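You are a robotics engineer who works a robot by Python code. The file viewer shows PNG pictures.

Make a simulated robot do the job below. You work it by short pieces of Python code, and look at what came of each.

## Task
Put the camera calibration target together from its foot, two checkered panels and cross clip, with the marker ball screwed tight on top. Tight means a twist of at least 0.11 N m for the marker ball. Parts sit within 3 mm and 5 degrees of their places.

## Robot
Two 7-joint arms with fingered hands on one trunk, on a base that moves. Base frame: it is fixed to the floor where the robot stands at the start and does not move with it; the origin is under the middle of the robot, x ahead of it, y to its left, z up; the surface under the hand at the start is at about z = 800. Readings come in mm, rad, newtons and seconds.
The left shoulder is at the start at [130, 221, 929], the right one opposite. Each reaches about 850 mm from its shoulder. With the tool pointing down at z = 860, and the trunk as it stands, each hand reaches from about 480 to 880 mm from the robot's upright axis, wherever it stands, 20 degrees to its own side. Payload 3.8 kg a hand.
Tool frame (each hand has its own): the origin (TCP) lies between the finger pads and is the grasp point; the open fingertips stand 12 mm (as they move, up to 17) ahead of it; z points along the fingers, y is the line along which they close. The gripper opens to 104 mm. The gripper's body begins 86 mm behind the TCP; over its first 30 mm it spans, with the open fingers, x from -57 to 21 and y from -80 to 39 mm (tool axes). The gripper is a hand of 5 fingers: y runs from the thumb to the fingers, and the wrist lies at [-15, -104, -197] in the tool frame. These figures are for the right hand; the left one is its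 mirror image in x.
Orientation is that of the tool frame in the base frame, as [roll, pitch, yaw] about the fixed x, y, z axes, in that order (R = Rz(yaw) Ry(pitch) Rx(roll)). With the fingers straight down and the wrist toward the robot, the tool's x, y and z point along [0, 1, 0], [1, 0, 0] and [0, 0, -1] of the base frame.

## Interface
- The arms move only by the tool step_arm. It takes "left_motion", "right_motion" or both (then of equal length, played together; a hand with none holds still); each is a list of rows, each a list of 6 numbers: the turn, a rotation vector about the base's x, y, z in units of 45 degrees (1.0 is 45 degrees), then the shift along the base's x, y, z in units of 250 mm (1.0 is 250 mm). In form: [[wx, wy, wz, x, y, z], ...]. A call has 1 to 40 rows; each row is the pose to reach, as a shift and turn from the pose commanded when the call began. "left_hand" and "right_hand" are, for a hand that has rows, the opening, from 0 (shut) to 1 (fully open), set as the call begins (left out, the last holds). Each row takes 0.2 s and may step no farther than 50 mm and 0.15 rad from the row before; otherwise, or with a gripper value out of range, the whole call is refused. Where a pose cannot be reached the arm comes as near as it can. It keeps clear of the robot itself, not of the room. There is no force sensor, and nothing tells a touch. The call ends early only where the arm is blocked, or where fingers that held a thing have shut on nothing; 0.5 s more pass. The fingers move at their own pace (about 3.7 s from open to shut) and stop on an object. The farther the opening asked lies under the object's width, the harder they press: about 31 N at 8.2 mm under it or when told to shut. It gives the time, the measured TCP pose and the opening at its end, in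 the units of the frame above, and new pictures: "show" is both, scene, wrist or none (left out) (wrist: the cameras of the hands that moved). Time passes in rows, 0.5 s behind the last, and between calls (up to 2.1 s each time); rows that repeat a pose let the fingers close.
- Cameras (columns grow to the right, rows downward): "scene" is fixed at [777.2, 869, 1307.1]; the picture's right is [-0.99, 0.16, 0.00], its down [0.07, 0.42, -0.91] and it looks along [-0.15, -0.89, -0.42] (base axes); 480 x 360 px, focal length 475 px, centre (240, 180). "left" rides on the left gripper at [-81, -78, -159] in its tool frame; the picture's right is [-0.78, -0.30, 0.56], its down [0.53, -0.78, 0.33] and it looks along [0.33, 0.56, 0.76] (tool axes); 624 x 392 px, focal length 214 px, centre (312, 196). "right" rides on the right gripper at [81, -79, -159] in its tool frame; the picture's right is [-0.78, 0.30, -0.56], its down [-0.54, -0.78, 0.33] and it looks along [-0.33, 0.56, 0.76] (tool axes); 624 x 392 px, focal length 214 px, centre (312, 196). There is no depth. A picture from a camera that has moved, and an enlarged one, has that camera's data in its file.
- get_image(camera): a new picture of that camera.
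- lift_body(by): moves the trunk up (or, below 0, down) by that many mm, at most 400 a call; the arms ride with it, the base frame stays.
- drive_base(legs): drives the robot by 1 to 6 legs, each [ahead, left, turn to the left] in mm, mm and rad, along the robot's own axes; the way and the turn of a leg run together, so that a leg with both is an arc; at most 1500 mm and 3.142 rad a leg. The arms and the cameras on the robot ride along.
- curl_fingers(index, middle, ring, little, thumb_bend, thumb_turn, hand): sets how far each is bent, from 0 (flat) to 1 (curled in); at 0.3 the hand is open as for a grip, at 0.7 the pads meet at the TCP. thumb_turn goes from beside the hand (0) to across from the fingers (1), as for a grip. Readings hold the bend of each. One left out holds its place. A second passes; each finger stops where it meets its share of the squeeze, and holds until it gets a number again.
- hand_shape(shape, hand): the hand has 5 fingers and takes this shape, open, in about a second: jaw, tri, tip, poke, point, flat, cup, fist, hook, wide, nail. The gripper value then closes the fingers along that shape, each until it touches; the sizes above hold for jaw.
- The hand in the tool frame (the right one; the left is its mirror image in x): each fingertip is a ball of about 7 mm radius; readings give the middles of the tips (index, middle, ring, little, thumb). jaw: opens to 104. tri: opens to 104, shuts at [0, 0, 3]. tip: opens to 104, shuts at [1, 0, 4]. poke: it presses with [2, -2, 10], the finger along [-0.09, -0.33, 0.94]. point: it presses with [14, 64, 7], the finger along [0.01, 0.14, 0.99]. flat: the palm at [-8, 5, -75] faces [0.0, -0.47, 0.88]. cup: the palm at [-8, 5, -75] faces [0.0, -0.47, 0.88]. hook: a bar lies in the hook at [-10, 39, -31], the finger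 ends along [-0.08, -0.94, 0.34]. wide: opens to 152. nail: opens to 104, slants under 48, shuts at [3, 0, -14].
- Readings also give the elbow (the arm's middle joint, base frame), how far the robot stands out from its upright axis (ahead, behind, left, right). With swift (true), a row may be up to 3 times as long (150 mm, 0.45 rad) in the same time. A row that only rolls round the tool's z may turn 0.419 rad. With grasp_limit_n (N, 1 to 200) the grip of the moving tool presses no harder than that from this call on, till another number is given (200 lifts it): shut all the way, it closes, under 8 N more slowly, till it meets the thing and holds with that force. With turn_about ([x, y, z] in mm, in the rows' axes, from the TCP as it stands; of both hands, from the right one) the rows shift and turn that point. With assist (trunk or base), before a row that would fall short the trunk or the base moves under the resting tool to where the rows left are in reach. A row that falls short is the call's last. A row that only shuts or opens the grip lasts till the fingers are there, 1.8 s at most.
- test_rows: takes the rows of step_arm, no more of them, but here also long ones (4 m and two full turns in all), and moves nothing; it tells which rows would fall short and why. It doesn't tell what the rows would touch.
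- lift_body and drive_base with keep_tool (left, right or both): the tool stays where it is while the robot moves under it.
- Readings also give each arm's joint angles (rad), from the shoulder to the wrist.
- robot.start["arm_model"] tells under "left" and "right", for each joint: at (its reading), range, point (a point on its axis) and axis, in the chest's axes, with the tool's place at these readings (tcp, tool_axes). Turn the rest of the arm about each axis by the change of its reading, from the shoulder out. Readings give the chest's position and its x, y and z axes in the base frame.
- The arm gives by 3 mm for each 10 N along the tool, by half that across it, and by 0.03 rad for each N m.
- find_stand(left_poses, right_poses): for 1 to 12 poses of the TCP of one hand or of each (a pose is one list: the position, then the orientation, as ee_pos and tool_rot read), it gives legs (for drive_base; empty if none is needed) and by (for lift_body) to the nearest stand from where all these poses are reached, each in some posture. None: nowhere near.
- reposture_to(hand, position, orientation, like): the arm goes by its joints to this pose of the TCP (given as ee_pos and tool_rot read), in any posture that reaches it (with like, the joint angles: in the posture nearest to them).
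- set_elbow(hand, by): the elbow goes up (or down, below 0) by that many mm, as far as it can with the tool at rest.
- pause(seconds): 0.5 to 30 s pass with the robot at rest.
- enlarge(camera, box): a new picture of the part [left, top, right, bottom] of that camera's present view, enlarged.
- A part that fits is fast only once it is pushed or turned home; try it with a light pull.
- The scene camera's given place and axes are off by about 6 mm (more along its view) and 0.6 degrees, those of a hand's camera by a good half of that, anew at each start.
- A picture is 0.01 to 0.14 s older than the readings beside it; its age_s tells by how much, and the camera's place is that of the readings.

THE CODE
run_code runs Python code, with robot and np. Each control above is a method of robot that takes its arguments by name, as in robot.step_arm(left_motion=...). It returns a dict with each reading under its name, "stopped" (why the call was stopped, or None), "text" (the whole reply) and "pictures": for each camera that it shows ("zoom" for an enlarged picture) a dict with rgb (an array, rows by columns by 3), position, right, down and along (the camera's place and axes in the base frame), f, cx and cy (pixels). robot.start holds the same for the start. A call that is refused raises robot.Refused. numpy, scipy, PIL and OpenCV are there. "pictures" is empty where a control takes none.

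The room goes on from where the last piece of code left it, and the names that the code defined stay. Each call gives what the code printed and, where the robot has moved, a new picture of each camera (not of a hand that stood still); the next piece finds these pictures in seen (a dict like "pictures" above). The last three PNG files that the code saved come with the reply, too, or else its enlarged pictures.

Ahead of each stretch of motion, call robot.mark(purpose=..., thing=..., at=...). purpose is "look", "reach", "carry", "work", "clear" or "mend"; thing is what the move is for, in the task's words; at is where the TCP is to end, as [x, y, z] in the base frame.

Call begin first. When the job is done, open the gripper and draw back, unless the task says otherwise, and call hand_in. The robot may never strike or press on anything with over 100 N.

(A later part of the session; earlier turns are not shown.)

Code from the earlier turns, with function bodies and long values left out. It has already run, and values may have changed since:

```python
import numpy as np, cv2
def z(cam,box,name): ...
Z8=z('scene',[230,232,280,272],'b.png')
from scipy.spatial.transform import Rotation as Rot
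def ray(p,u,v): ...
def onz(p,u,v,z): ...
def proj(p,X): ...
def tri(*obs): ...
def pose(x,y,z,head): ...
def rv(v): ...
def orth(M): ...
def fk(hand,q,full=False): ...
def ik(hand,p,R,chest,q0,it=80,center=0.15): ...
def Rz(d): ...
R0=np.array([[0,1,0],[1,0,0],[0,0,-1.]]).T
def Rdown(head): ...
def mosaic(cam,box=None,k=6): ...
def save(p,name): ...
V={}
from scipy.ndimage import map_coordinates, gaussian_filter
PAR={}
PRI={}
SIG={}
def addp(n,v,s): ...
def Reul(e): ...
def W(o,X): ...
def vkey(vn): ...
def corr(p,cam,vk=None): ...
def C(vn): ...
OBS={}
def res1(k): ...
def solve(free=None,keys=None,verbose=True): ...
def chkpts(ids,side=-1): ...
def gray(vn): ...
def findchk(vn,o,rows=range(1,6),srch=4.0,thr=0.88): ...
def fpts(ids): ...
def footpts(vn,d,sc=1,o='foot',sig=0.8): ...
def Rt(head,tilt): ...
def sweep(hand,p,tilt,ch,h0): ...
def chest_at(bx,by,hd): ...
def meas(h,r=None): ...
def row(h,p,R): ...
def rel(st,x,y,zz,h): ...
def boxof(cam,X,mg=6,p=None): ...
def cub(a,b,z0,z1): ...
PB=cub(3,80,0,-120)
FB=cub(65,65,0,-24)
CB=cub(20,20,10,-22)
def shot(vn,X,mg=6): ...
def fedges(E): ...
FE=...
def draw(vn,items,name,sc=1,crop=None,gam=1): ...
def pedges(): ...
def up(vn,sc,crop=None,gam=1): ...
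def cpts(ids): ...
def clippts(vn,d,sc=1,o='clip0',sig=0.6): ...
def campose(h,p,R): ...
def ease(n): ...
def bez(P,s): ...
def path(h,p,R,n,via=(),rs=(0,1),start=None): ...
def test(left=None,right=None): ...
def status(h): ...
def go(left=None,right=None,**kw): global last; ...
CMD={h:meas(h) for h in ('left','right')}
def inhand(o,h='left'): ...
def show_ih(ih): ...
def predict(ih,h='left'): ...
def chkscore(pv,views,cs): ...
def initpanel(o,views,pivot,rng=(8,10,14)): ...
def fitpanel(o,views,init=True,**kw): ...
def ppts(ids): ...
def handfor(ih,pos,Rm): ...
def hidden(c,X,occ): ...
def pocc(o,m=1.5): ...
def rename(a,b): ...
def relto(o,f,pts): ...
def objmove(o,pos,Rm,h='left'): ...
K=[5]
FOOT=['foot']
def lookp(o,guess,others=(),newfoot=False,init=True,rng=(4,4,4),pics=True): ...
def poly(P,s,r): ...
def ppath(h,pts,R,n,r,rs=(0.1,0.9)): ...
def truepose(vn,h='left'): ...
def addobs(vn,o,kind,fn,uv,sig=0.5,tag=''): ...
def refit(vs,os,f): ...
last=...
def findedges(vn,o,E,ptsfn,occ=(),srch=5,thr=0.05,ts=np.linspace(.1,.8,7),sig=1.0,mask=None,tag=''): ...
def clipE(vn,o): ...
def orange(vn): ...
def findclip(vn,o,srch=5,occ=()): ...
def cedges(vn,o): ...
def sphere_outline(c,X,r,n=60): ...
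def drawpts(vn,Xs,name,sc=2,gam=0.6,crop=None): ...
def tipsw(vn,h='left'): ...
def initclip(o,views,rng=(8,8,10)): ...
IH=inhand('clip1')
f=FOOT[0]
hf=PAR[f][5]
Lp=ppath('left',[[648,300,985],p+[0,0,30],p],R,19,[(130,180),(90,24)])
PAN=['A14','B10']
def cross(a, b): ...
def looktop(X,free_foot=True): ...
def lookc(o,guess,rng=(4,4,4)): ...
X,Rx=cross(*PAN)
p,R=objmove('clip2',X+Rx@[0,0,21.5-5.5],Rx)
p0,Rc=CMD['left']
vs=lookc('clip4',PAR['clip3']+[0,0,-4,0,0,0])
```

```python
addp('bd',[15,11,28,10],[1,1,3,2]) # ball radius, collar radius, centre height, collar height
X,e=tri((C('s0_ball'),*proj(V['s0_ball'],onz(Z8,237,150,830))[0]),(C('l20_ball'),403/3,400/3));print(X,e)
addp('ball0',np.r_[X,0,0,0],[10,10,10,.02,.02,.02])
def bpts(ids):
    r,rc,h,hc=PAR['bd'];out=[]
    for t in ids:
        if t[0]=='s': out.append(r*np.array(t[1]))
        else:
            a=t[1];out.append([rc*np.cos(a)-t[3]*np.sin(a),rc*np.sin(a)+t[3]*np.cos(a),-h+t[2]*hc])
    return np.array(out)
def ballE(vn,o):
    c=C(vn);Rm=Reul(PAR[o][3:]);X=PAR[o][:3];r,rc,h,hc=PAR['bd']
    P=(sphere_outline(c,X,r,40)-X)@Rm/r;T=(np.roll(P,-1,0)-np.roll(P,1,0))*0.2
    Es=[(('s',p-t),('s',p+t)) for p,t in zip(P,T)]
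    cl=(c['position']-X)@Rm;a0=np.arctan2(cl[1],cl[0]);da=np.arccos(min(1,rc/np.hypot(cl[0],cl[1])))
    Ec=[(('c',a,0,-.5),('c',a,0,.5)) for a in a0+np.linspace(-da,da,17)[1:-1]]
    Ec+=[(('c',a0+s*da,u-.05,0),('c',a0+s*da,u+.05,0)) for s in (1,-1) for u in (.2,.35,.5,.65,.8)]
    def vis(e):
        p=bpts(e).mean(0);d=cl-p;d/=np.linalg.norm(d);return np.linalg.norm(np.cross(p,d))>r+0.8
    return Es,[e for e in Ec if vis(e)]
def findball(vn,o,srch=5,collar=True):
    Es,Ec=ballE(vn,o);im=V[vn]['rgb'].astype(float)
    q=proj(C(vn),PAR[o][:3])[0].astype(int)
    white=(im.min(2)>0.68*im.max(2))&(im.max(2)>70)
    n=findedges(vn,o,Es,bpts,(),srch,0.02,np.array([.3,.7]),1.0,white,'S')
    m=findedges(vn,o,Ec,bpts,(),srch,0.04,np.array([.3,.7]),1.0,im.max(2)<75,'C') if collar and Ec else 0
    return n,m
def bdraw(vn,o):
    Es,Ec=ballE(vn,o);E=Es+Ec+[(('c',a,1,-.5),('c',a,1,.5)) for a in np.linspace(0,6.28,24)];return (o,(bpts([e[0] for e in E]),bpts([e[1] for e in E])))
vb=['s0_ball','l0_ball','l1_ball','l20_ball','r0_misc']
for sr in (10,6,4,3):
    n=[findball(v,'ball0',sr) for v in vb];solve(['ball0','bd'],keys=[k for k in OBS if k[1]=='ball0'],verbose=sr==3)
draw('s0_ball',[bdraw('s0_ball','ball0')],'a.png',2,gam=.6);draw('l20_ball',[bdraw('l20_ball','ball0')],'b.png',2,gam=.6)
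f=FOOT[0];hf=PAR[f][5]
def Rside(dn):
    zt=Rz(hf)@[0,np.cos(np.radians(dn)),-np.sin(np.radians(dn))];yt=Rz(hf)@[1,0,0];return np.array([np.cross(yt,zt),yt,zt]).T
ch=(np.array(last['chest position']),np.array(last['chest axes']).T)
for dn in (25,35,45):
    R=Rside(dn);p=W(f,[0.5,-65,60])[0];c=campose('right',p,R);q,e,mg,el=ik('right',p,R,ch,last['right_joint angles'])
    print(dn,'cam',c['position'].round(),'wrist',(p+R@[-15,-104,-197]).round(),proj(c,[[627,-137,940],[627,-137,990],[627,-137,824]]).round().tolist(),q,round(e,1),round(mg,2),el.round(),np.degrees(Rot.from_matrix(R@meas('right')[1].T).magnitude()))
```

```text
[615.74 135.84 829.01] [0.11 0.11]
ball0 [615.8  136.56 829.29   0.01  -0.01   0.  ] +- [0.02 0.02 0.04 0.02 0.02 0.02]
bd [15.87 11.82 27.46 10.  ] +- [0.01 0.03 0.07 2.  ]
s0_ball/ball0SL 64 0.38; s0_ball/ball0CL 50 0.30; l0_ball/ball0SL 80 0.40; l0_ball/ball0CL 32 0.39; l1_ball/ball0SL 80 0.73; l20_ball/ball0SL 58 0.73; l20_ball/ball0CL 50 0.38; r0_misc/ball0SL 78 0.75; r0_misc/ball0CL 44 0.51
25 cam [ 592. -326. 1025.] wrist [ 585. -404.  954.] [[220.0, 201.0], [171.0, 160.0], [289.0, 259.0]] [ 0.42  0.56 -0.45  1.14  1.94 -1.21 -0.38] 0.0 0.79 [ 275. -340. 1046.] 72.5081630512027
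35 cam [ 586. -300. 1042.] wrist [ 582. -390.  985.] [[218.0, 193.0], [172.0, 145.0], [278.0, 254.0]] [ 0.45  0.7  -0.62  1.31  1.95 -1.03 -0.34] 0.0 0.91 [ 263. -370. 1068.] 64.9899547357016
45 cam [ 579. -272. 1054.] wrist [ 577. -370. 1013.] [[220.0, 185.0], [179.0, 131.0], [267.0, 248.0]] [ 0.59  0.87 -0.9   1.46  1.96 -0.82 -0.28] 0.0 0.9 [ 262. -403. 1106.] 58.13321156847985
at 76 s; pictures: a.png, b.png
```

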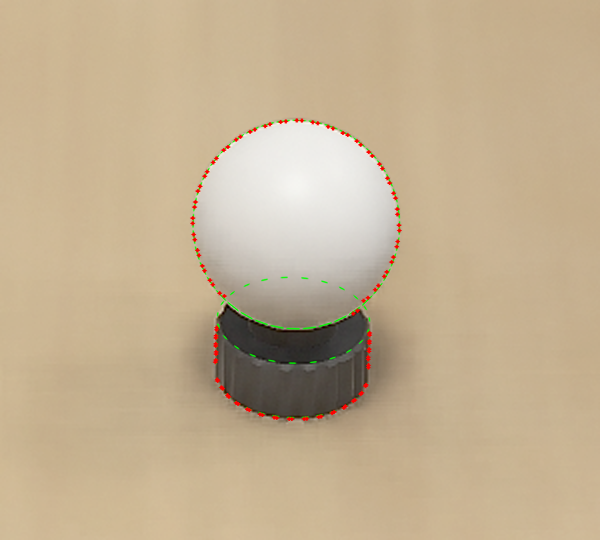

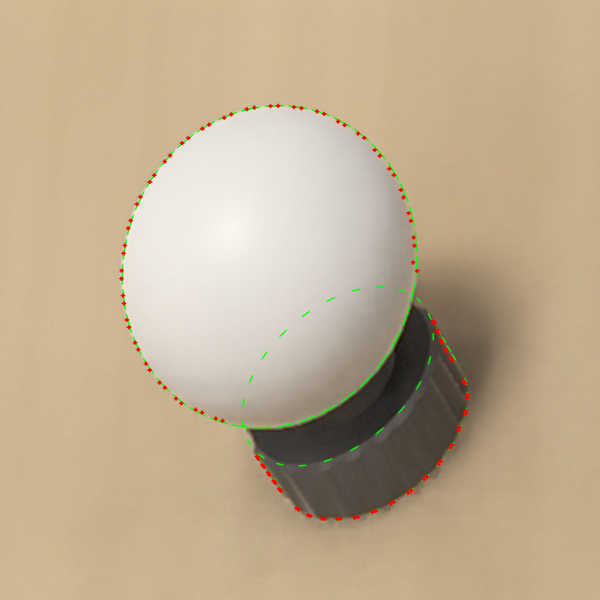

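```python
CMD['left']=truepose(vs[0]);CMD['right']=truepose(vs[2],'right')
hb=-30;gBall=PAR['ball0'][:3]+Rz(hb)@[-0.7,0,3]
p0=CMD['left'][0]
Lp=ppath('left',[p0+[0,0,14],[gBall[0],gBall[1],965],gBall+[0,0,14]],Rdown(hb),18,[(12,40),(130,100)])
RS=Rside(33);pS=W(f,[1.0,-65,60])[0]
Rp=ppath('right',[pS-55*RS[:,2],pS],RS,18,[(50,25)],rs=(0,0.7))
for (p,R) in Rp:
    T=(p+np.array(last['right_fingertips'])@R.T-PAR[f][:3])@Rz(hf)
    dA=np.hypot(np.maximum(np.abs(T[:,0])-3,0),np.maximum(np.abs(T[:,1])-80,0));dB=np.hypot(np.maximum(np.abs(T[:,1])-3,0),np.maximum(np.abs(T[:,0])-80,0))
    print(round(min(dA.min(),dB.min())-7),end=' ')
print([tuple(x[0][1:].round()) for x in Lp[:10]])
print(robot.test_rows(left_motion=[row('left',*x) for x in Lp],right_motion=[row('right',*x) for x in Rp])['text'])
ax=np.array([627.5,-137.4,975])
for hs in ([0,20,30,40,50,60,70],[0,-40,-80,-120,-140,-160,-170,-180,-190,-200]):
    L2=Lp[1::2]+[(gBall+[0,0,150],Rdown(hb))]+[(ax,Rdown(h)) for h in hs];R2=Rp[1::2]+[Rp[-1]]*(len(hs)+1)
    print(robot.test_rows(left_motion=[row('left',*x) for x in L2],right_motion=[row('right',*x) for x in R2])['text'].split('\n')[0])
print(ik('left',gBall,Rdown(hb),ch,last['left_joint angles']))
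```

```text
87 85 81 75 66 54 41 29 21 19 21 24 23 23 23 23 23 23 [(np.float64(-136.0), np.float64(966.0)), (np.float64(-133.0), np.float64(971.0)), (np.float64(-123.0), np.float64(975.0)), (np.float64(-106.0), np.float64(976.0)), (np.float64(-85.0), np.float64(975.0)), (np.float64(-59.0), np.float64(974.0)), (np.float64(-29.0), np.float64(973.0)), (np.float64(3.0), np.float64(971.0)), (np.float64(36.0), np.float64(968.0)), (np.float64(69.0), np.float64(961.0))]
every row is in reach
left fingertips at the last pose, as now bent (base frame): [[638.0, 112.0, 842.0], [646.0, 128.0, 842.0], [621.0, 161.0, 901.0], [627.0, 172.0, 908.0], [587.0, 151.0, 843.0]]
right fingertips at the last pose, as now bent (base frame): [[676.0, -186.0, 888.0], [678.0, -195.0, 874.0], [682.0, -206.0, 862.0], [688.0, -224.0, 855.0], [612.0, -205.0, 883.0]]
left hand would fall short: row 10 (row 10: joint 4 at its end (1 is at the shoulder); short by 12.0 mm and 0.0 rad; another posture of the arm reaches the last pose; with assist the robot looks for a place from which the rows are in reach)
left hand would fall short: row 10 (row 10: joint 4 at its end (1 is at the shoulder); short by 12.0 mm and 0.0 rad; another posture of the arm reaches the last pose; with assist the robot looks for a place from which the rows are in reach)
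(array([ 0.72,  1.22, -1.5 ,  2.22,  0.16, -0.85,  1.25]), np.float64(3.074277920629802e-13), np.float64(0.29632009394344294), array([ 462.22,  489.67, 1173.98]))
at 76 s; pictures: scene
```

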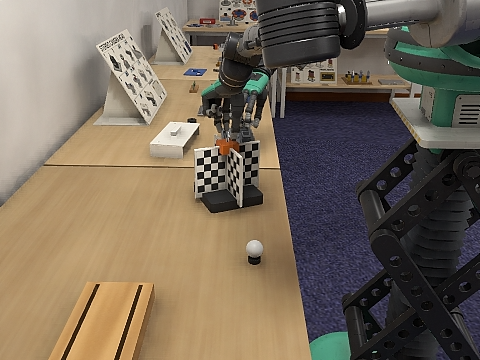

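```python
hb=-60;gBall=PAR['ball0'][:3]+Rz(hb)@[-0.7,0,3]
Lp=ppath('left',[p0+[0,0,14],[gBall[0],gBall[1],960],gBall+[0,0,14]],Rdown(hb),18,[(12,40),(130,100)])
for hs in ([0,20,30,40,50,60,70],[0,-40,-80,-120,-140,-160,-170,-180,-190,-200]):
    L2=Lp[1::2]+[(np.array([625,110,930]),Rdown(hb)),(np.array([640,20,995]),Rdown(-50)),(np.array([635,-70,1000]),Rdown(-20))]+[(ax,Rdown(h)) for h in hs];R2=Rp[1::2]+[Rp[-1]]*(len(hs)+3)
    print(robot.test_rows(left_motion=[row('left',*x) for x in L2],right_motion=[row('right',*x) for x in R2])['text'].split('\n')[0])
q=last['left_joint angles']
for h in range(-70,71,20):
    q,e,mg,el=ik('left',ax,Rdown(h),ch,q);print(h,q,round(e),el.round())
q=last['left_joint angles']
for h in range(-70,-200,-20):
    q,e,mg,el=ik('left',ax,Rdown(h),ch,q);print(h,q,round(e),el.round())
```

```text
every row is in reach
every row is in reach
-70 [ 1.29  0.49 -1.52  1.84  0.99 -0.96  0.49] 0 [ 592.  294. 1189.]
-50 [ 1.22  0.44 -1.48  1.89  0.72 -1.18  0.92] 0 [ 588.  281. 1171.]
-30 [ 1.32  0.35 -1.59  1.88  0.65 -1.38  1.36] 0 [ 595.  253. 1191.]
-10 [ 1.53  0.2  -1.79  1.81  0.8  -1.49  1.81] 0 [ 601.  209. 1243.]
10 [ 1.66  0.04 -1.9   1.68  1.03 -1.58  2.15] 0 [ 592.  164. 1277.]
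30 [ 1.7  -0.09 -1.94  1.5   1.25 -1.67  2.41] 0 [ 577.  128. 1288.]
50 [ 1.7  -0.2  -1.97  1.3   1.45 -1.76  2.61] 0 [ 562.  101. 1286.]
70 [ 1.67 -0.28 -1.99  1.08  1.62 -1.83  2.8 ] 0 [ 548.   81. 1277.]
-70 [ 1.29  0.49 -1.52  1.84  0.99 -0.96  0.49] 0 [ 592.  294. 1189.]
-90 [ 1.22  0.47 -1.42  1.72  1.29 -0.95 -0.1 ] 0 [ 588.  292. 1174.]
-110 [ 1.18  0.4  -1.33  1.56  1.55 -1.09 -0.63] 0 [ 586.  272. 1164.]
-130 [ 1.22  0.29 -1.33  1.37  1.74 -1.26 -1.06] 0 [ 588.  240. 1170.]
-150 [ 1.31  0.17 -1.42  1.15  1.91 -1.43 -1.44] 0 [ 590.  202. 1191.]
-170 [ 1.4   0.01 -1.55  0.92  2.03 -1.61 -1.81] 0 [ 583.  156. 1213.]
-190 [ 1.46 -0.16 -1.67  0.7   2.06 -1.78 -2.17] 0 [ 564.  110. 1227.]
at 76 s; pictures: scene
```

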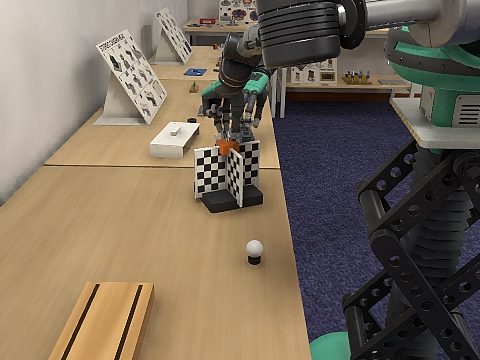

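```python
robot.mark(purpose='reach',thing='marker ball',at=list(gBall))
if test(Lp,Rp): go(Lp,Rp,left_hand=0.5,right_hand=0.36)
shot('l30_b',W('ball0',cub(16,16,16,-28)),10)
for sr in (14,6,3):
    n=findball('l30_b','ball0',sr);solve(['v_l30'],verbose=sr==3)
T=tipsw('l30_b')[[0,1,4]];print((T-PAR['ball0'][:3])@Rz(hb))
X=np.r_[W(PAN[0],PB),W(PAN[1],PB),W('clip4',CB)];shot('r30_P',X,8);shot('s30_P',X,12)
for it in range(2):
    print([findchk('r30_P',o,srch=6) for o in PAN]);solve(['v_r30'],verbose=it)
print((tipsw('r30_P','right')-PAR[f][:3])@Rz(hf))
draw('l30_b',[bdraw('l30_b','ball0')],'a.png',1,gam=.7);save(up('r30_P',.6),'b.png')
```

```text
every row is in reach
Traceback (most recent call last):
  File "code58", line 3, in <module>
    if test(Lp,Rp): go(Lp,Rp,left_hand=0.5,right_hand=0.36)
                    ~~^^^^^^^^^^^^^^^^^^^^^^^^^^^^^^^^^^^^^
  File "code20", line 26, in go
    last=robot.step_arm(**kw)
Refused: row 9 steps farther than a row can; nothing moved
at 76 s; pictures: scene
```

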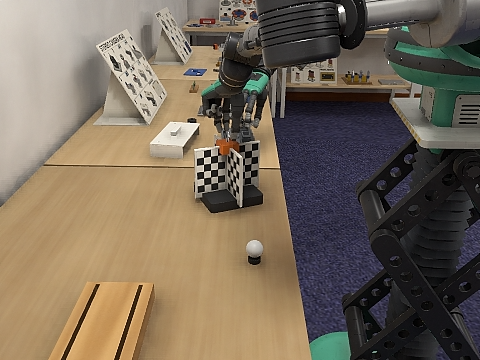

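```python
def steps(h,P):
    Q=[CMD[h]]+list(P)
    return max(np.linalg.norm(b[0]-a[0]) for a,b in zip(Q,Q[1:])),max(Rot.from_matrix(b[1]@a[1].T).magnitude() for a,b in zip(Q,Q[1:]))
Lp=ppath('left',[p0+[0,0,14],[gBall[0],gBall[1],960],gBall+[0,0,14]],Rdown(hb),20,[(12,40),(130,100)])
Rp=ppath('right',[pS-55*RS[:,2],pS],RS,20,[(45,25)],rs=(0,0.7));print(steps('left',Lp),steps('right',Rp))
robot.mark(purpose='reach',thing='marker ball',at=list(gBall))
if test(Lp,Rp): go(Lp,Rp,left_hand=0.5,right_hand=0.42)
shot('l30_b',W('ball0',cub(16,16,16,-28)),10)
for sr in (14,6,3):
    n=findball('l30_b','ball0',sr);solve(['v_l30'],verbose=sr==3)
T=tipsw('l30_b')[[0,1,4]];print((T-PAR['ball0'][:3])@Rz(hb))
X=np.r_[W(PAN[0],PB),W(PAN[1],PB),W('clip4',CB)];shot('r30_P',X,8);shot('s30_P',X,12)
for it in range(2):
    print([findchk('r30_P',o,srch=6) for o in PAN]);solve(['v_r30'],verbose=it)
print((tipsw('r30_P','right')-PAR[f][:3])@Rz(hf))
draw('l30_b',[bdraw('l30_b','ball0')],'a.png',1,gam=.7)
```

```text
(np.float64(29.742921217837512), 0.028937481161942547) (np.float64(14.372554731189132), 0.13884833040850036)
every row is in reach
t 80.8 stopped None
["left joints allow a turn about the tool's z of: [0.0, -2.443]", "right joints allow a turn about the tool's z of: [2.618, -0.698]"]
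left pos [615.3 133.7 846.2] cmd [615.45 137.16 846.29] eul [ -0.34  -0.26 -59.52] cmd [ -0.   0. -60.] w 51.0
  tips [[-8.0, 33.0, 3.9], [8.6, 33.7, 3.8], [24.8, -7.1, -54.2], [36.7, -7.9, -61.6], [2.1, -32.9, 3.0]] q [1.264, 1.276, -1.986, 2.147, 0.628, -0.431, 0.585]
right pos [ 645.3 -198.7  885.3] cmd [ 643.21 -200.04  884.5 ] eul [57.35 -0.14 13.31] cmd [57.  -0.  13.6] w 44.2
  tips [[5.9, 28.5, 3.7], [-11.3, 28.5, 3.9], [-26.4, 29.7, 0.6], [-42.8, 31.4, -12.2], [0.3, -29.7, 2.7]] q [0.794, 0.859, -1.23, 1.264, 2.501, -0.843, -0.565]
v_l30 [-0.83  0.56 -1.64  0.16  0.01 -0.22] +- [0.36 0.36 0.24 0.1  0.1  0.13]
l30_b/ball0SL 80 1.08; l30_b/ball0CL 37 0.64
[[ 34.66  -9.56  14.9 ]
 [ 35.2    7.05  14.85]
 [-31.34  -0.09  15.18]]
[15, 20]
[15, 20]
v_r30 [-0.65  1.24  0.75  0.11 -0.39  0.04] +- [0.13 0.11 0.08 0.03 0.03 0.02]
r30_P/A25_ 15 0.53; r30_P/B25_ 20 0.42
[[ 31.03 -55.77  63.6 ]
 [ 31.07 -64.79  48.95]
 [ 32.3  -75.65  37.96]
 [ 33.99 -95.24  30.94]
 [-27.16 -59.5   59.18]]
at 81 s; pictures: scene, right, left, a.png
```

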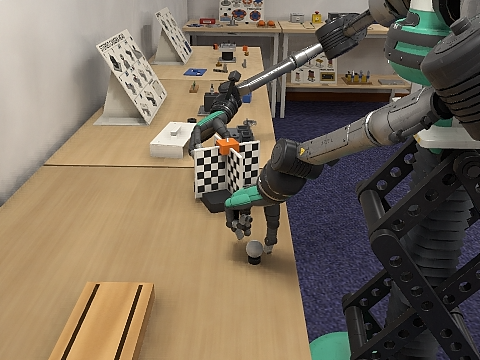

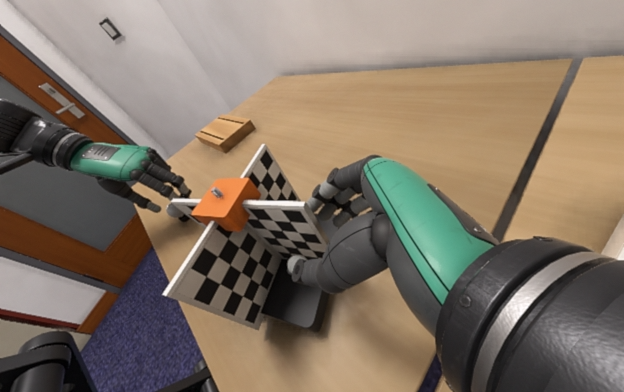

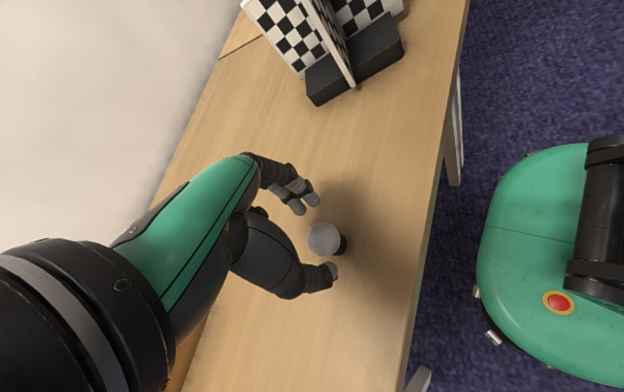

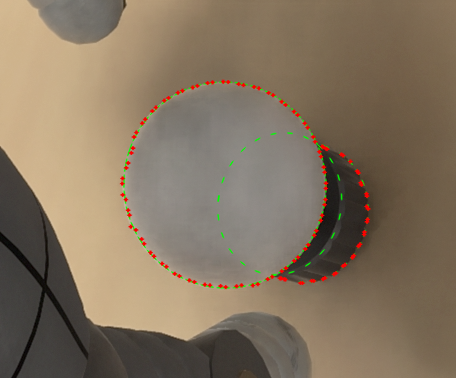

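```python
solve(verbose=False)
for n in ('c_scene','c_left','c_right','v_l30','v_r30','ball0','clip4',FOOT[0]): print(n,PAR[n])
CMD['left']=truepose('l30_b');CMD['right']=truepose('r30_P','right');print(CMD['left'][0],CMD['right'][0])
gBall=PAR['ball0'][:3]+Rz(hb)@[-0.7,-0.4,3];hf=PAR[f][5];RS=Rside(33)
robot.mark(purpose='reach',thing='marker ball',at=list(gBall))
go(path('left',gBall,Rdown(hb),5),path('right',W(f,[0.6,-64,60])[0],RS,5),left_hand=0.39,right_hand=0.13)
shot('l31_b',W('ball0',cub(16,16,16,-28)),18)
for sr in (14,6,3):
    n=findball('l31_b','ball0',sr);solve(['v_l31'],verbose=sr==3)
T=tipsw('l31_b')[[0,1,4]];print((T-PAR['ball0'][:3])@Rz(hb))
shot('s31_b',W('ball0',cub(30,30,16,-28)),6);shot('r31_P',np.r_[W(PAN[0],PB),W(PAN[1],PB)],12)
for it in range(2):
    print([findchk('r31_P',o,srch=6) for o in PAN]);solve(['v_r31'],verbose=it)
print((tipsw('r31_P','right')-PAR[f][:3])@Rz(hf))
for v,nm in (('s31_b','a'),('l31_b','b')): drawpts(v,[sphere_outline(C(v),t,7,24) for t in T],nm+'.png',1.5)
```

```text
c_scene [ 6.11 -4.15  3.16  0.49  0.29 -0.64]
c_left [ 0.63  1.36  2.3  -0.16 -0.24  0.18]
c_right [-0.71 -0.17 -4.23 -0.14  0.04 -0.25]
v_l30 [-0.67  0.36 -1.37  0.18  0.01 -0.21]
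v_r30 [-1.19  1.11  0.76  0.07 -0.22  0.02]
ball0 [615.75 136.24 829.07   0.01  -0.01   0.  ]
clip4 [ 627.68 -137.53  940.21   -0.07   -0.06   13.77]
foot25 [ 627.04 -137.32  824.42   -0.05    0.     13.65]
[614.98 133.95 847.52] [ 644.02 -196.85  884.9 ]
t 82.3 stopped None
["left joints allow a turn about the tool's z of: [0.0, -2.618]", "right joints allow a turn about the tool's z of: [2.618, -0.698]"]
left pos [615.5 138.  830.9] cmd [615.05 136.65 832.07] eul [ -0.06   0.26 -60.03] cmd [  0.  -0. -60.] w 38.7
  tips [[-8.8, 27.1, 3.9], [8.5, 27.7, 4.0], [24.8, -7.1, -54.2], [36.7, -7.9, -61.6], [-0.4, -28.2, 3.3]] q [1.229, 1.253, -1.984, 2.103, 0.595, -0.407, 0.595]
right pos [ 643.9 -201.7  883.2] cmd [ 642.72 -199.31  884.48] eul [56.84  0.18 14.09] cmd [57.    0.   13.65] w 15.9
  tips [[4.0, 10.4, 2.2], [-11.2, 11.0, 2.0], [-26.6, 12.8, 0.0], [-43.0, 14.5, -12.4], [0.9, -6.6, -0.4]] q [0.799, 0.862, -1.234, 1.26, 2.492, -0.853, -0.564]
v_l31 [-0.5  -0.18 -1.96  0.2  -0.03 -0.16] +- [0.35 0.34 0.22 0.1  0.1  0.13]
l31_b/ball0SL 71 1.24; l31_b/ball0CL 38 0.42
[[ 25.22  -8.82  -0.1 ]
 [ 25.82   8.48  -0.26]
 [-30.08  -0.41   0.51]]
[10, 20]
[10, 20]
v_r31 [-1.73  3.07  1.23  0.35  0.15 -0.  ] +- [0.14 0.15 0.08 0.04 0.04 0.02]
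r31_P/A25_ 10 1.07; r31_P/B25_ 20 0.31
[[ 10.55 -60.76  59.19]
 [ 11.21 -69.24  46.58]
 [ 13.08 -79.33  34.79]
 [ 14.88 -98.68  27.85]
 [ -6.43 -64.7   57.98]]
at 82 s; pictures: scene, right, left, a.png, b.png
```

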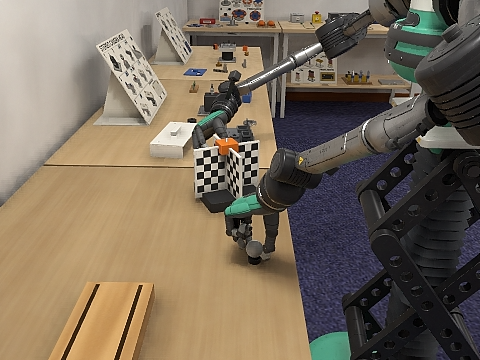

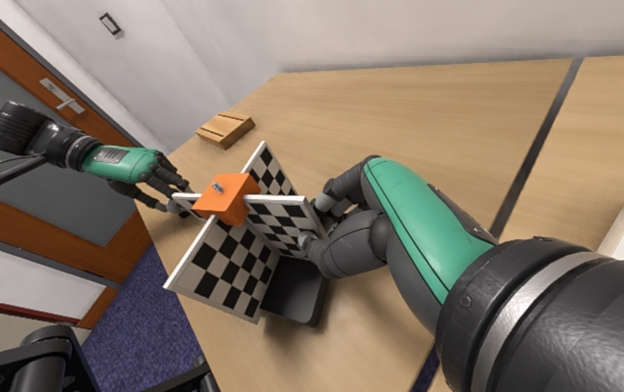

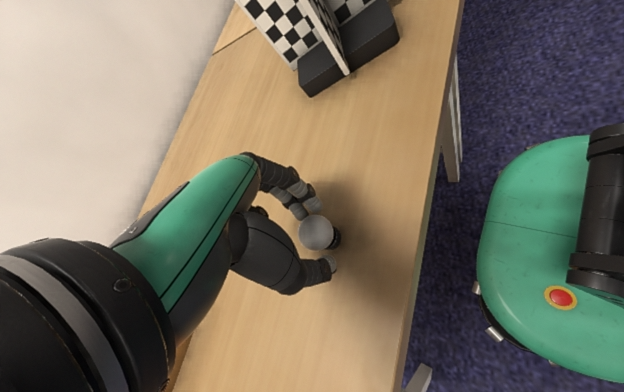

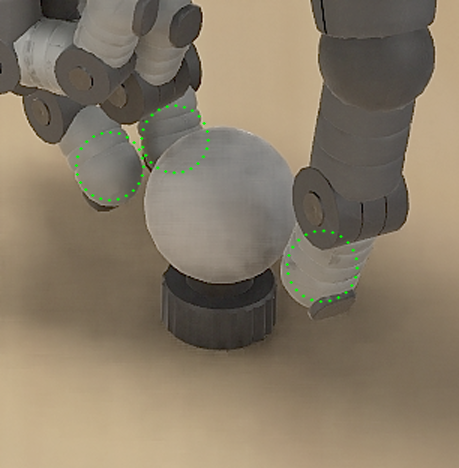

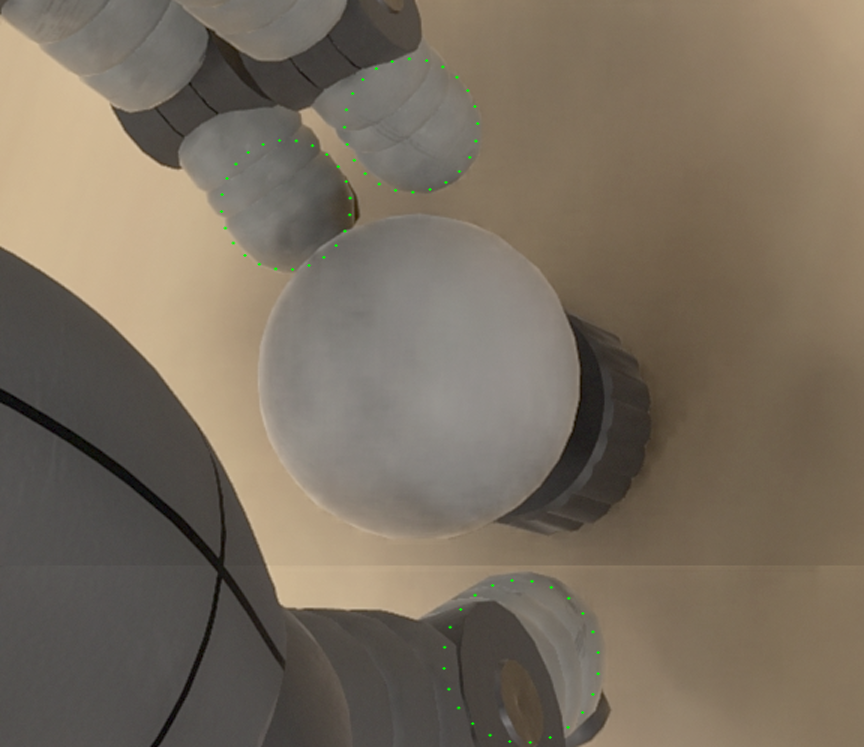

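```python
pc=CMD['left'][0]+Rz(hb)@[1.3,0,0]
go([(pc,CMD['left'][1])]*5,left_hand=0.2,grasp_limit_n=15)
robot.mark(purpose='carry',thing='marker ball',at=list(PAR['clip4'][:3]+[0,0,36]))
go(path('left',CMD['left'][0]+[0,0,25],CMD['left'][1],4));status('right')
def initball(o,views,rng=12):
    # centre from the outline, then tilt from the dark collar
    SIG[o]=np.array([10,10,10,.01,.01,.01])
    for sr in (22,10,5):
        n=[findball(v,o,int(sr*{'l':1,'s':.6,'r':1}[v[0]]),False) for v in views];solve([o],verbose=False)
    r,rc,h,hc=PAR['bd'];a=np.linspace(0,6.28,36);P=np.concatenate([np.c_[(rc-.7)*np.cos(a),(rc-.7)*np.sin(a),0*a-h+t] for t in (0.5,3,6,9)])
    best=None;e0=PAR[o][3:].copy();cs=[C(v) for v in views];G=[cv2.GaussianBlur(np.minimum(gray(v),90),(0,0),1.5) for v in views]
    for ax_ in np.arange(-rng,rng+.1,1):
        for ay in np.arange(-rng,rng+.1,1):
            X=P@Reul(e0+[ax_,ay,0]).T+PAR[o][:3];s=0
            for c,g in zip(cs,G):
                q=proj(c,X)-.5;s+=map_coordinates(g,[q[:,1],q[:,0]],order=1).mean()
            if best is None or s<best[0]: best=(s,ax_,ay)
    SIG[o]=np.array([10,10,10,8,8,.01]);return best
def fitball(o,views,extra=()):
    print(initball(o,views))
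    for sr in (14,8,5,3):
        n=[findball(v,o,max(3,int(sr*{'l':1,'s':.6,'r':1}[v[0]]))) for v in views];solve([o,*extra],verbose=False)
    print(o,PAR[o],n,[round(np.median(np.abs(res1(q)))*OBS[q][2]*1.48,2).item() for q in OBS if q[1]==o])
BB=cub(16,16,16,-28)
addp('ball1',PAR['ball0']+[0,0,25,0,0,0],10);vs=['l32_b','s32_b']
for v in vs: shot(v,W('ball1',BB),12)
fitball('ball1',vs,['v_l32']);IH=inhand('ball1');show_ih(IH)
for v,nm in zip(vs,'ab'): draw(v,[bdraw(v,'ball1')],nm+'.png',1.5,gam=.7)
def look2(X=np.zeros((0,3)),cams='sr'):
    K[0]+=1;k=K[0];a,b,f,c='A%d_'%k,'B%d_'%k,'foot%d'%k,'clip%d_'%k
    addp(a,PAR[PAN[0]],[5,5,5,3,3,3]);addp(b,PAR[PAN[1]],[5,5,5,3,3,3]);addp(f,PAR[FOOT[0]],[5,5,.1,.02,.02,3]);addp(c,PAR[CL[0]],[5,5,5,3,3,3])
    X0,R0x=cross(*PAN)
    PAN[:]=[a,b];FOOT[0]=f;CL[0]=c
    X=np.r_[W(a,PB),W(b,PB),W(f,FB),W(c,CB),X];vs=['%s%d_P'%(x,k) for x in cams]
    for v in vs: shot(v,X,8)
    vk=lambda:[vkey(v) for v in vs if vkey(v) in PAR]
    for it in range(3):
        n=[findchk(v,o,srch=6 if it==0 else 4) for o in (a,b) for v in vs]
        if it==0: solve([a,b]+vk(),verbose=False)
        m=[findedges(v,f,FE,fpts,[pocc(a),pocc(b)],srch=(8,5,3)[it],thr=0.03) for v in vs]
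        solve([a,b,f]+vk(),verbose=False)
    X1,Rx=cross(a,b);PAR[c]=np.r_[X1+Rx@[0,0,7.9],Rot.from_matrix(Rx).as_euler('xyz',degrees=True)];PRI[c]=PAR[c].copy()
    for sr in (7,4,3):
        nc=[findclip(v,c,sr,[pocc(x,.5) for x in PAN]) for v in vs];solve([a,b,f,c]+vk(),verbose=False)
    print(n,m,nc,'res',max(round(np.median(np.abs(res1(q)))*OBS[q][2]*1.48,2).item() for q in OBS if q[0] in vs))
    for o in (f,a,b,c): print('  ',o,PAR[o])
    return vs
K[0]=40;CL=['clip4'];vs=look2();save(up(vs[1],.8),'c.png')
```

```text
t 83.8 stopped None
["left joints allow a turn about the tool's z of: [0.175, -2.618]"]
left pos [615.5 137.5 830.4] cmd [615.7  135.52 832.07] eul [ -0.06   0.26 -60.03] cmd [  0.  -0. -60.] w 25.3
  tips [[-8.4, 17.3, 4.5], [9.2, 19.2, 2.0], [25.3, -6.5, -61.7], [35.9, -6.8, -66.9], [0.1, -19.3, 3.5]] q [1.225, 1.25, -1.983, 2.103, 0.592, -0.408, 0.599]
t 84.9 stopped None
["left joints allow a turn about the tool's z of: [0.0, -2.443]"]
left pos [615.8 139.  855.8] cmd [615.7  135.52 857.07] eul [ -0.06   0.26 -60.03] cmd [  0.  -0. -60.] w 25.2
  tips [[-9.1, 19.6, 4.5], [9.0, 19.5, 3.2], [24.3, -4.9, -64.7], [36.7, -6.4, -71.5], [0.1, -19.3, 3.5]] q [1.29, 1.299, -1.988, 2.169, 0.688, -0.449, 0.524]
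right pos [ 644.8 -202.7  883.1] cmd [ 642.72 -199.31  884.48] eul [56.84  0.18 13.97] cmd [57.    0.   13.65] w 14.1
  tips [[6.0, 14.4, 3.9], [-11.3, 14.1, 4.4], [-28.2, 13.6, -0.3], [-42.4, 16.6, -11.8], [-0.5, -14.6, 3.2]] q [0.799, 0.862, -1.234, 1.258, 2.494, -0.853, -0.564]
(np.float32(91.828156), np.float64(12.0), np.float64(-4.0))
ball1 [615.41 136.7  853.55  -0.08  -1.17   0.  ] [(63, 30), (56, 49)] [0.48, 0.38, 0.75, 0.36]
in hand [ 1.81 -1.49 -2.25] [-0.28 -1.35 60.04]
[13, 10, 24, 20] [27, 14] [48, 35] res 0.89
   foot41 [ 626.79 -137.31  824.43   -0.05    0.01   14.11]
   A41_ [ 627.3  -137.55  932.16    0.02    0.19   13.71]
   B41_ [ 627.56 -137.62  932.16   -0.05    0.06  -76.14]
   clip41_ [ 627.38 -137.9   940.03   -0.04    0.05   13.84]
at 85 s; pictures: scene, left, a.png, b.png, c.png
```

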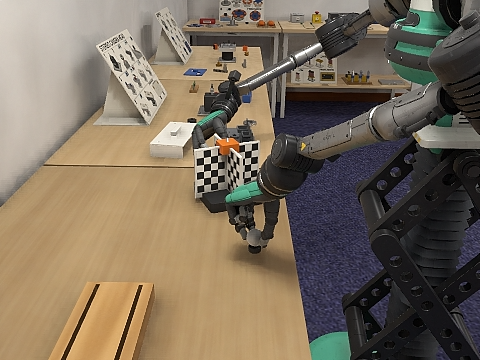

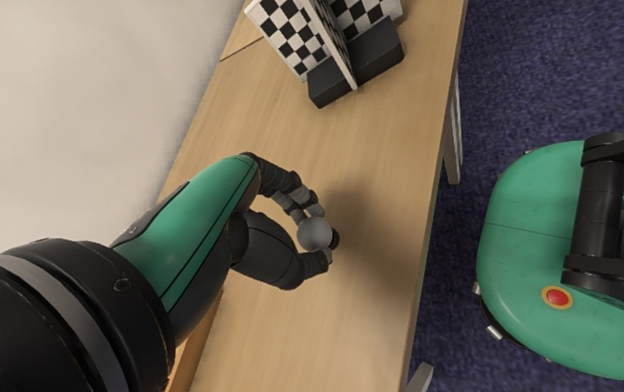

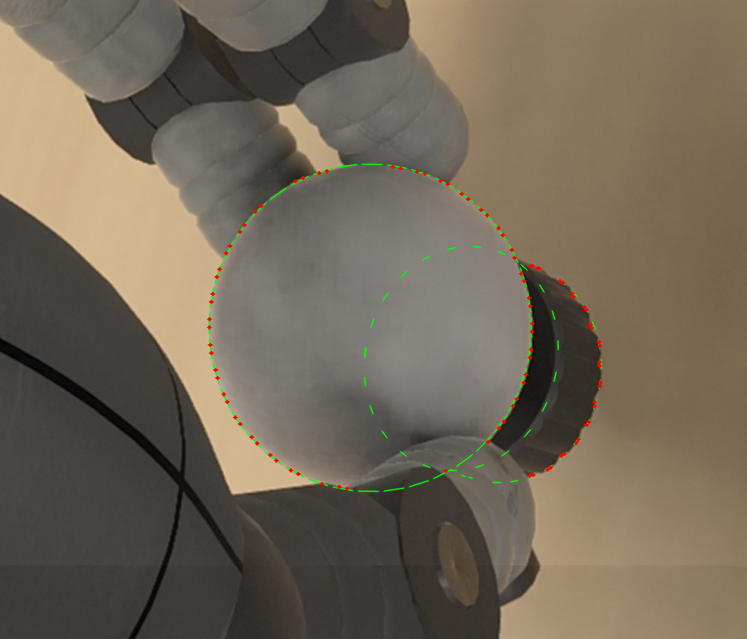

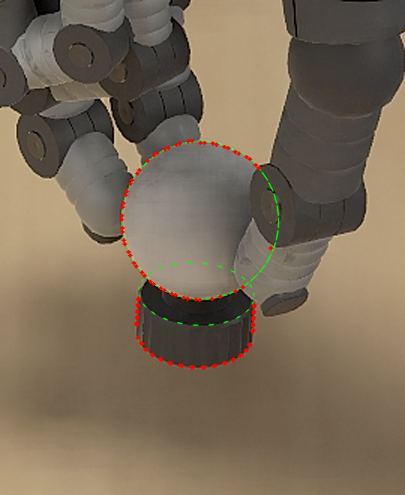

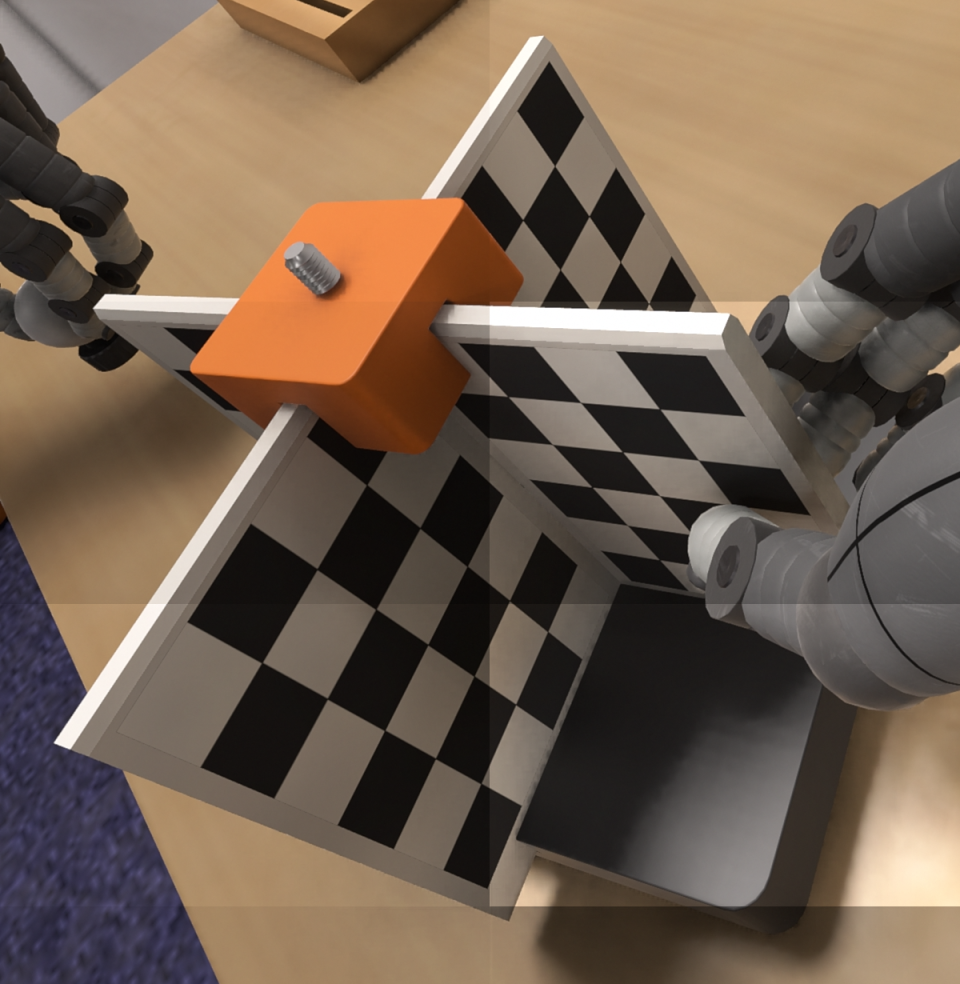

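```python
def inhand2(o,vn):
    p,R=truepose(vn);Rh=R@R0.T
    return Rh.T@(PAR[o][:3]-p),Rh.T@Reul(PAR[o][3:])
IH=inhand2('ball1','l32_b');show_ih(IH)
CMD['left']=truepose('l32_b');H0=50
p=PAR[CL[0]][:3]+[0,0,9.2+8+27.6]-Rz(H0)@IH[0]
Lp=ppath('left',[[632,70,1005],p+[0,0,20],p],Rdown(H0),22,[(130,90),(70,16)],rs=(0.15,1))
hs=-60+(H0+60)*np.interp(np.arange(1,23),[0,3,6,19,21,22],[0,0.0,0.1,0.93,0.995,1])
Lp=[(x[0],Rdown(h)) for x,h in zip(Lp,hs)]
print(steps('left',Lp),[tuple(x[0][1:].round().tolist()) for x in Lp[8:]])
def crop3(vs,X,name='a.png',mm=45,gam=.7):
    ims=[]
    for v in vs:
        c=C(v);q=proj(c,X)[0];h=int(mm*c['f']/((X-c['position'])@c['along']))
        im=cv2.resize(cv2.getRectSubPix(V[v]['rgb'],(2*h,2*h),tuple(map(float,q))),(520,520),interpolation=cv2.INTER_CUBIC)
        ims.append((255*(im/255.)**gam).astype(np.uint8))
    save(np.hstack(ims),name)
def lookb(guess,cams='lsr'):
    vs=look2(np.array(guess[:3])+1.6*BB,cams);o='ball%d_'%K[0];addp(o,guess,10)
    fitball(o,vs)
    c=CL[0];Rc=Reul(PAR[c][3:])
    print('centre rel',(PAR[o][:3]-PAR[c][:3])@Rc,'collar bottom rel',(W(o,[0,0,-PAR['bd'][2]])[0]-PAR[c][:3])@Rc)
    if 'l' in cams: show_ih(inhand2(o,vs[0]));print('true tcp',truepose(vs[0])[0])
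    crop3(vs,PAR[c][:3]+[0,0,18]);return vs,o
if steps('left',Lp)[1]<.15 and test(Lp):
    go(Lp);vs,BO=lookb(np.r_[meas('left')[0]+Rz(H0)@IH[0],0,0,0])
```

```text
in hand [ 1.04 -2.19 -2.27] [-0.26 -1.41 60.04]
(np.float64(27.425370596189847), 0.12257581592852505) [(75.0, 963.0), (55.0, 981.0), (32.0, 995.0), (5.0, 1003.0), (-21.0, 1006.0), (-46.0, 1006.0), (-70.0, 1006.0), (-91.0, 1006.0), (-108.0, 1005.0), (-123.0, 1002.0), (-133.0, 998.0), (-137.0, 992.0), (-137.0, 988.0), (-137.0, 987.0)]
every row is in reach
t 89.6 stopped None
["left joints allow a turn about the tool's z of: [5.061, -0.698]"]
left pos [ 625.2 -138.9  986.9] cmd [ 625.04 -137.29  987.1 ] eul [ 0.63 -0.09 49.8 ] cmd [ 0.  0. 50.] w 25.5
  tips [[-9.1, 19.6, 4.5], [9.0, 19.5, 3.2], [25.4, -2.9, -65.1], [36.7, -6.4, -71.5], [0.1, -19.3, 3.5]] q [1.454, -0.138, -1.672, 1.3, 1.1, -2.005, 2.529]
[15, 15, 10, 24, 24, 20] [19, 27, 12] [23, 46, 34] res 0.61
   foot42 [ 627.01 -137.28  824.36   -0.06    0.01   13.84]
   A42_ [ 627.31 -137.14  932.33    0.04    0.13   13.73]
   B42_ [ 627.62 -137.19  932.35   -0.04    0.06  -76.13]
   clip42_ [ 627.44 -137.48  940.15    0.12   -0.02   13.71]
(np.float32(130.92162), np.float64(1.0), np.float64(1.0))
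ball42_ [ 622.96 -138.54  986.17    1.65    0.65    0.  ] [(69, 25), (56, 49), (43, 45)] [0.73, 0.4, 0.8, 0.78, 0.72, 1.06]
centre rel [-4.58  0.13 46.02] collar bottom rel [-4.71  0.92 18.57]
in hand [-2.23  1.53 -0.73] [  1.01   0.19 -49.59]
true tcp [ 625.58 -137.84  986.88]
at 90 s; pictures: scene, left, a.png
```

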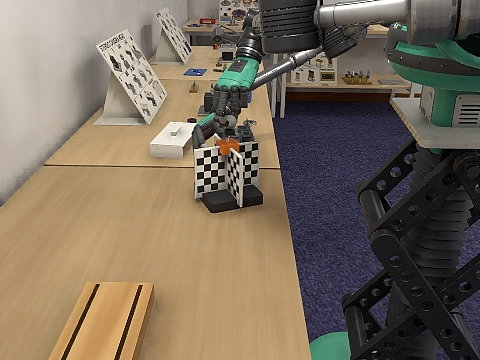

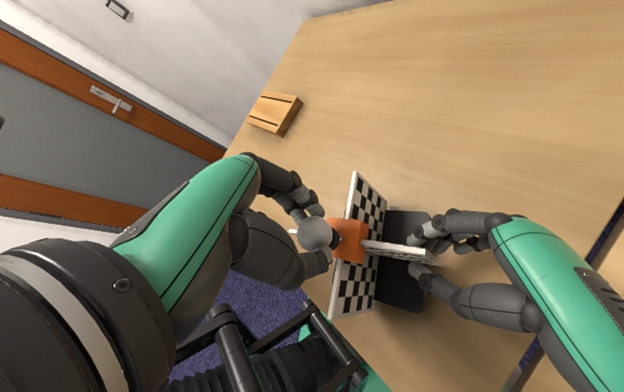

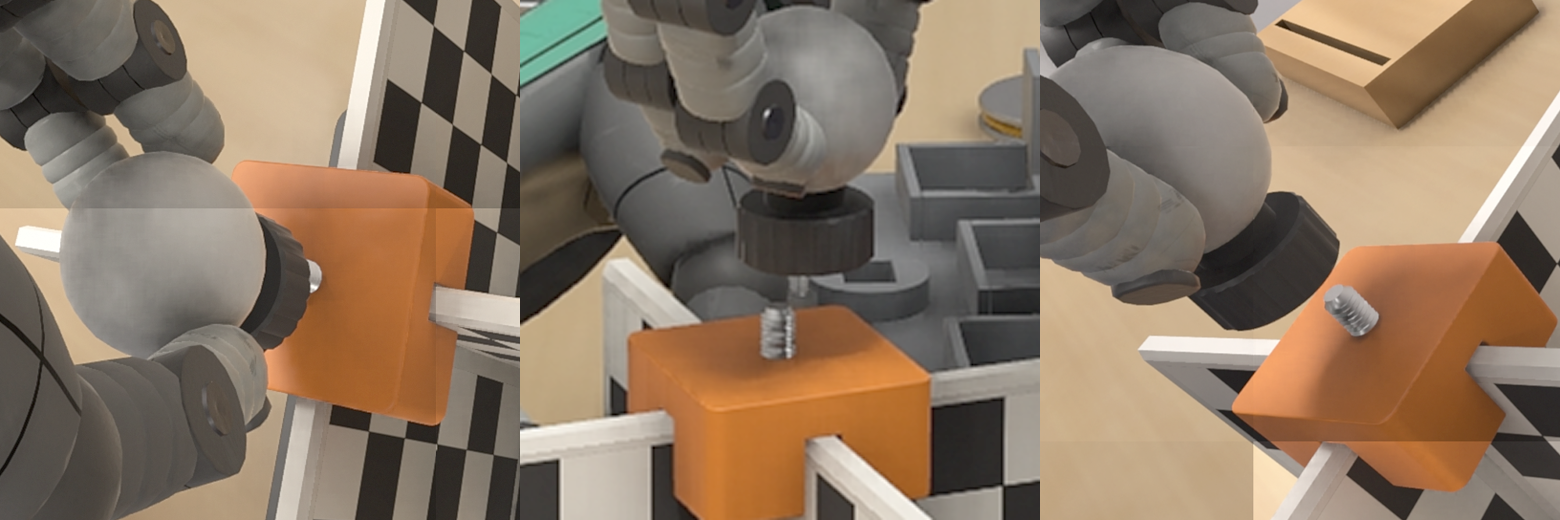

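```python
MNT={}
for h,pos in (('left',[-81,-78,-159]),('right',[81,-79,-159])):
    p=robot.start['pictures'][h];Rc=orth(np.array([p['right'],p['down'],p['along']]).T)
    MNT[h]=(np.array(pos,float),meas(h,robot.start)[1].T@Rc)
def nompose(vn):
    p=V[vn];t,M=MNT[p['cam']];R=orth(np.array([p['right'],p['down'],p['along']]).T)@M.T
    return p['position']-R@t,R
def truepose(vn,h='left'):
    c1=C(vn);c0=corr(V[vn],V[vn]['cam'])
    M=lambda c:np.array([c['right'],c['down'],c['along']]).T
    dR=M(c1)@M(c0).T;p,R=nompose(vn)
    return c1['position']+dR@(p-c0['position']),dR@R
solve(verbose=False)
for n in PAR:
    if n[:2]=='c_' or n[:3]=='v_l': print(n,PAR[n])
for o,v in (('ball1','l32_b'),(BO,vs[0])):
    print(nompose(v)[0],truepose(v)[0],Rot.from_matrix(truepose(v)[1]@R0.T).as_euler('xyz',degrees=True));show_ih(inhand2(o,v))
c=CL[0];print(PAR[c],PAR[BO],W(BO,[0,0,-27.6])[0]-PAR[c][:3],PAR['bd'])
r=robot.get_image(camera='left');print(r['text'][:600])
```

```text
c_scene [ 6.41 -4.29  3.18  0.49  0.26 -0.64]
c_left [ 0.54  1.11  2.34 -0.16 -0.26  0.16]
c_right [-0.6   0.38 -4.12 -0.1   0.04 -0.27]
v_l0 [ 1.07 -0.47 -0.92 -0.03 -0.11  0.09]
v_l1 [ 1.1  -0.16 -0.25 -0.03 -0.04  0.03]
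v_l2 [ 1.06 -0.18 -0.18 -0.14 -0.08  0.09]
v_l3 [ 0.73  0.48 -0.84  0.06 -0.   -0.03]
v_l4 [ 0.26 -0.12 -0.99  0.01 -0.04 -0.03]
v_l5 [-0.7   0.2   1.05 -0.21 -0.04  0.08]
v_l6 [ 0.05 -1.32  0.34 -0.17 -0.16  0.01]
v_l7 [ 0.69 -0.11 -0.07 -0.11 -0.    0.  ]
v_l8 [-0.75  0.39  0.99 -0.03  0.07 -0.01]
v_l9 [-0.13 -0.17  0.44 -0.08  0.04 -0.01]
v_l108 [-0.56 -0.23 -0.95 -0.07 -0.11 -0.07]
v_l109 [ 1.11 -0.58  0.14  0.01  0.08 -0.17]
v_l11 [-0.97  1.01  0.79  0.07 -0.01 -0.  ]
v_l12 [-0.54  0.05 -0.97 -0.01 -0.05 -0.02]
v_l13 [-0.02  0.58  1.31  0.03 -0.12  0.08]
v_l14 [ 0.52  1.03  1.07 -0.    0.04 -0.06]
v_l15 [-0.24 -0.37  0.22  0.1   0.    0.05]
v_l16 [ 0.33 -0.08 -0.09 -0.04  0.15  0.05]
v_l17 [ 0.32 -0.31 -0.19 -0.01  0.05 -0.01]
v_l20 [-0.04 -0.47  0.23 -0.02  0.04  0.04]
v_l21 [-0.73 -0.21 -1.06  0.01 -0.02 -0.08]
v_l22 [ 0.34 -0.53 -0.32  0.01 -0.07  0.11]
v_l23 [-1.17 -0.29  1.02  0.03  0.01  0.04]
v_l24 [ 0.95  0.45  0.48 -0.05  0.09  0.08]
v_l25 [ 0.04  1.22  0.27  0.07  0.18 -0.  ]
v_l30 [-0.57  0.3  -1.39  0.18  0.02 -0.2 ]
v_l31 [-0.4  -0.24 -1.95  0.2  -0.02 -0.15]
v_l32 [-0.86 -0.26  0.64  0.03  0.07 -0.04]
v_l42 [ 0.15  0.02  0.37  0.16 -0.08  0.21]
[612.8  136.85 854.49] [613.65 136.39 854.45] [ -0.05   0.18 -60.16]
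in hand [ 1.    1.54 -0.98] [-0.29 -1.3  60.16]
[ 623.05 -140.61  986.66] [ 623.46 -140.02  986.6 ] [ 0.75 -0.14 49.53]
in hand [ 0.75  0.99 -0.35] [  1.14   0.13 -49.53]
[ 627.68 -137.72  940.22    0.08    0.     13.74] [ 623.18 -138.8   986.26    1.74    0.61    0.  ] [-4.79 -0.24 18.46] [15.88 11.8  27.54 10.  ]
taken
at 90 s; pictures: none, as the robot has not moved
```

```python
CMD['left']=(truepose(vs[0])[0],CMD['left'][1])
d=PAR[c][:3]+[0,0,11.5]-W(BO,[0,0,-27.6])[0]+[0,0.2,0]
Lp=path('left',CMD['left'][0]+d,CMD['left'][1],4)
if test(Lp):
    go(Lp);vs,BO=lookb(PAR[BO]+np.r_[d,0,0,0])
```

```text
every row is in reach
t 90.6 stopped None
["left joints allow a turn about the tool's z of: [5.061, -0.698]"]
left pos [ 629.6 -138.4  979.2] cmd [ 628.25 -139.58  979.64] eul [ 0.74 -0.09 49.8 ] cmd [ 0.  0. 50.] w 25.5
  tips [[-9.1, 19.6, 4.5], [9.0, 19.5, 3.2], [25.4, -2.9, -65.1], [36.7, -6.4, -71.5], [0.1, -19.3, 3.5]] q [1.443, -0.133, -1.682, 1.292, 1.087, -1.99, 2.52]
[0, 15, 10, 24, 24, 20] [19, 32, 11] [25, 48, 31] res 5.14
   foot43 [ 627.11 -137.42  824.38   -0.06    0.     13.85]
   A43_ [ 626.45 -138.8   932.73   -1.94   -0.18   13.72]
   B43_ [ 627.82 -137.55  932.33   -0.05    0.05  -76.14]
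   clip43_ [ 627.67 -137.83  940.11    0.16    0.01   13.78]
(np.float32(128.68678), np.float64(-2.0), np.float64(1.0))
ball43_ [ 627.7  -137.01  978.85    1.77    0.76    0.  ] [(69, 25), (51, 48), (39, 48)] [0.77, 0.77, 0.72, 0.77, 0.41, 0.96]
centre rel [ 0.22  0.9  38.73] collar bottom rel [ 0.07  1.73 11.2 ]
in hand [ 0.61  0.95 -0.26] [  1.22   0.19 -49.61]
true tcp [ 628.03 -138.09  979.09]
at 91 s; pictures: scene, left, a.png
```

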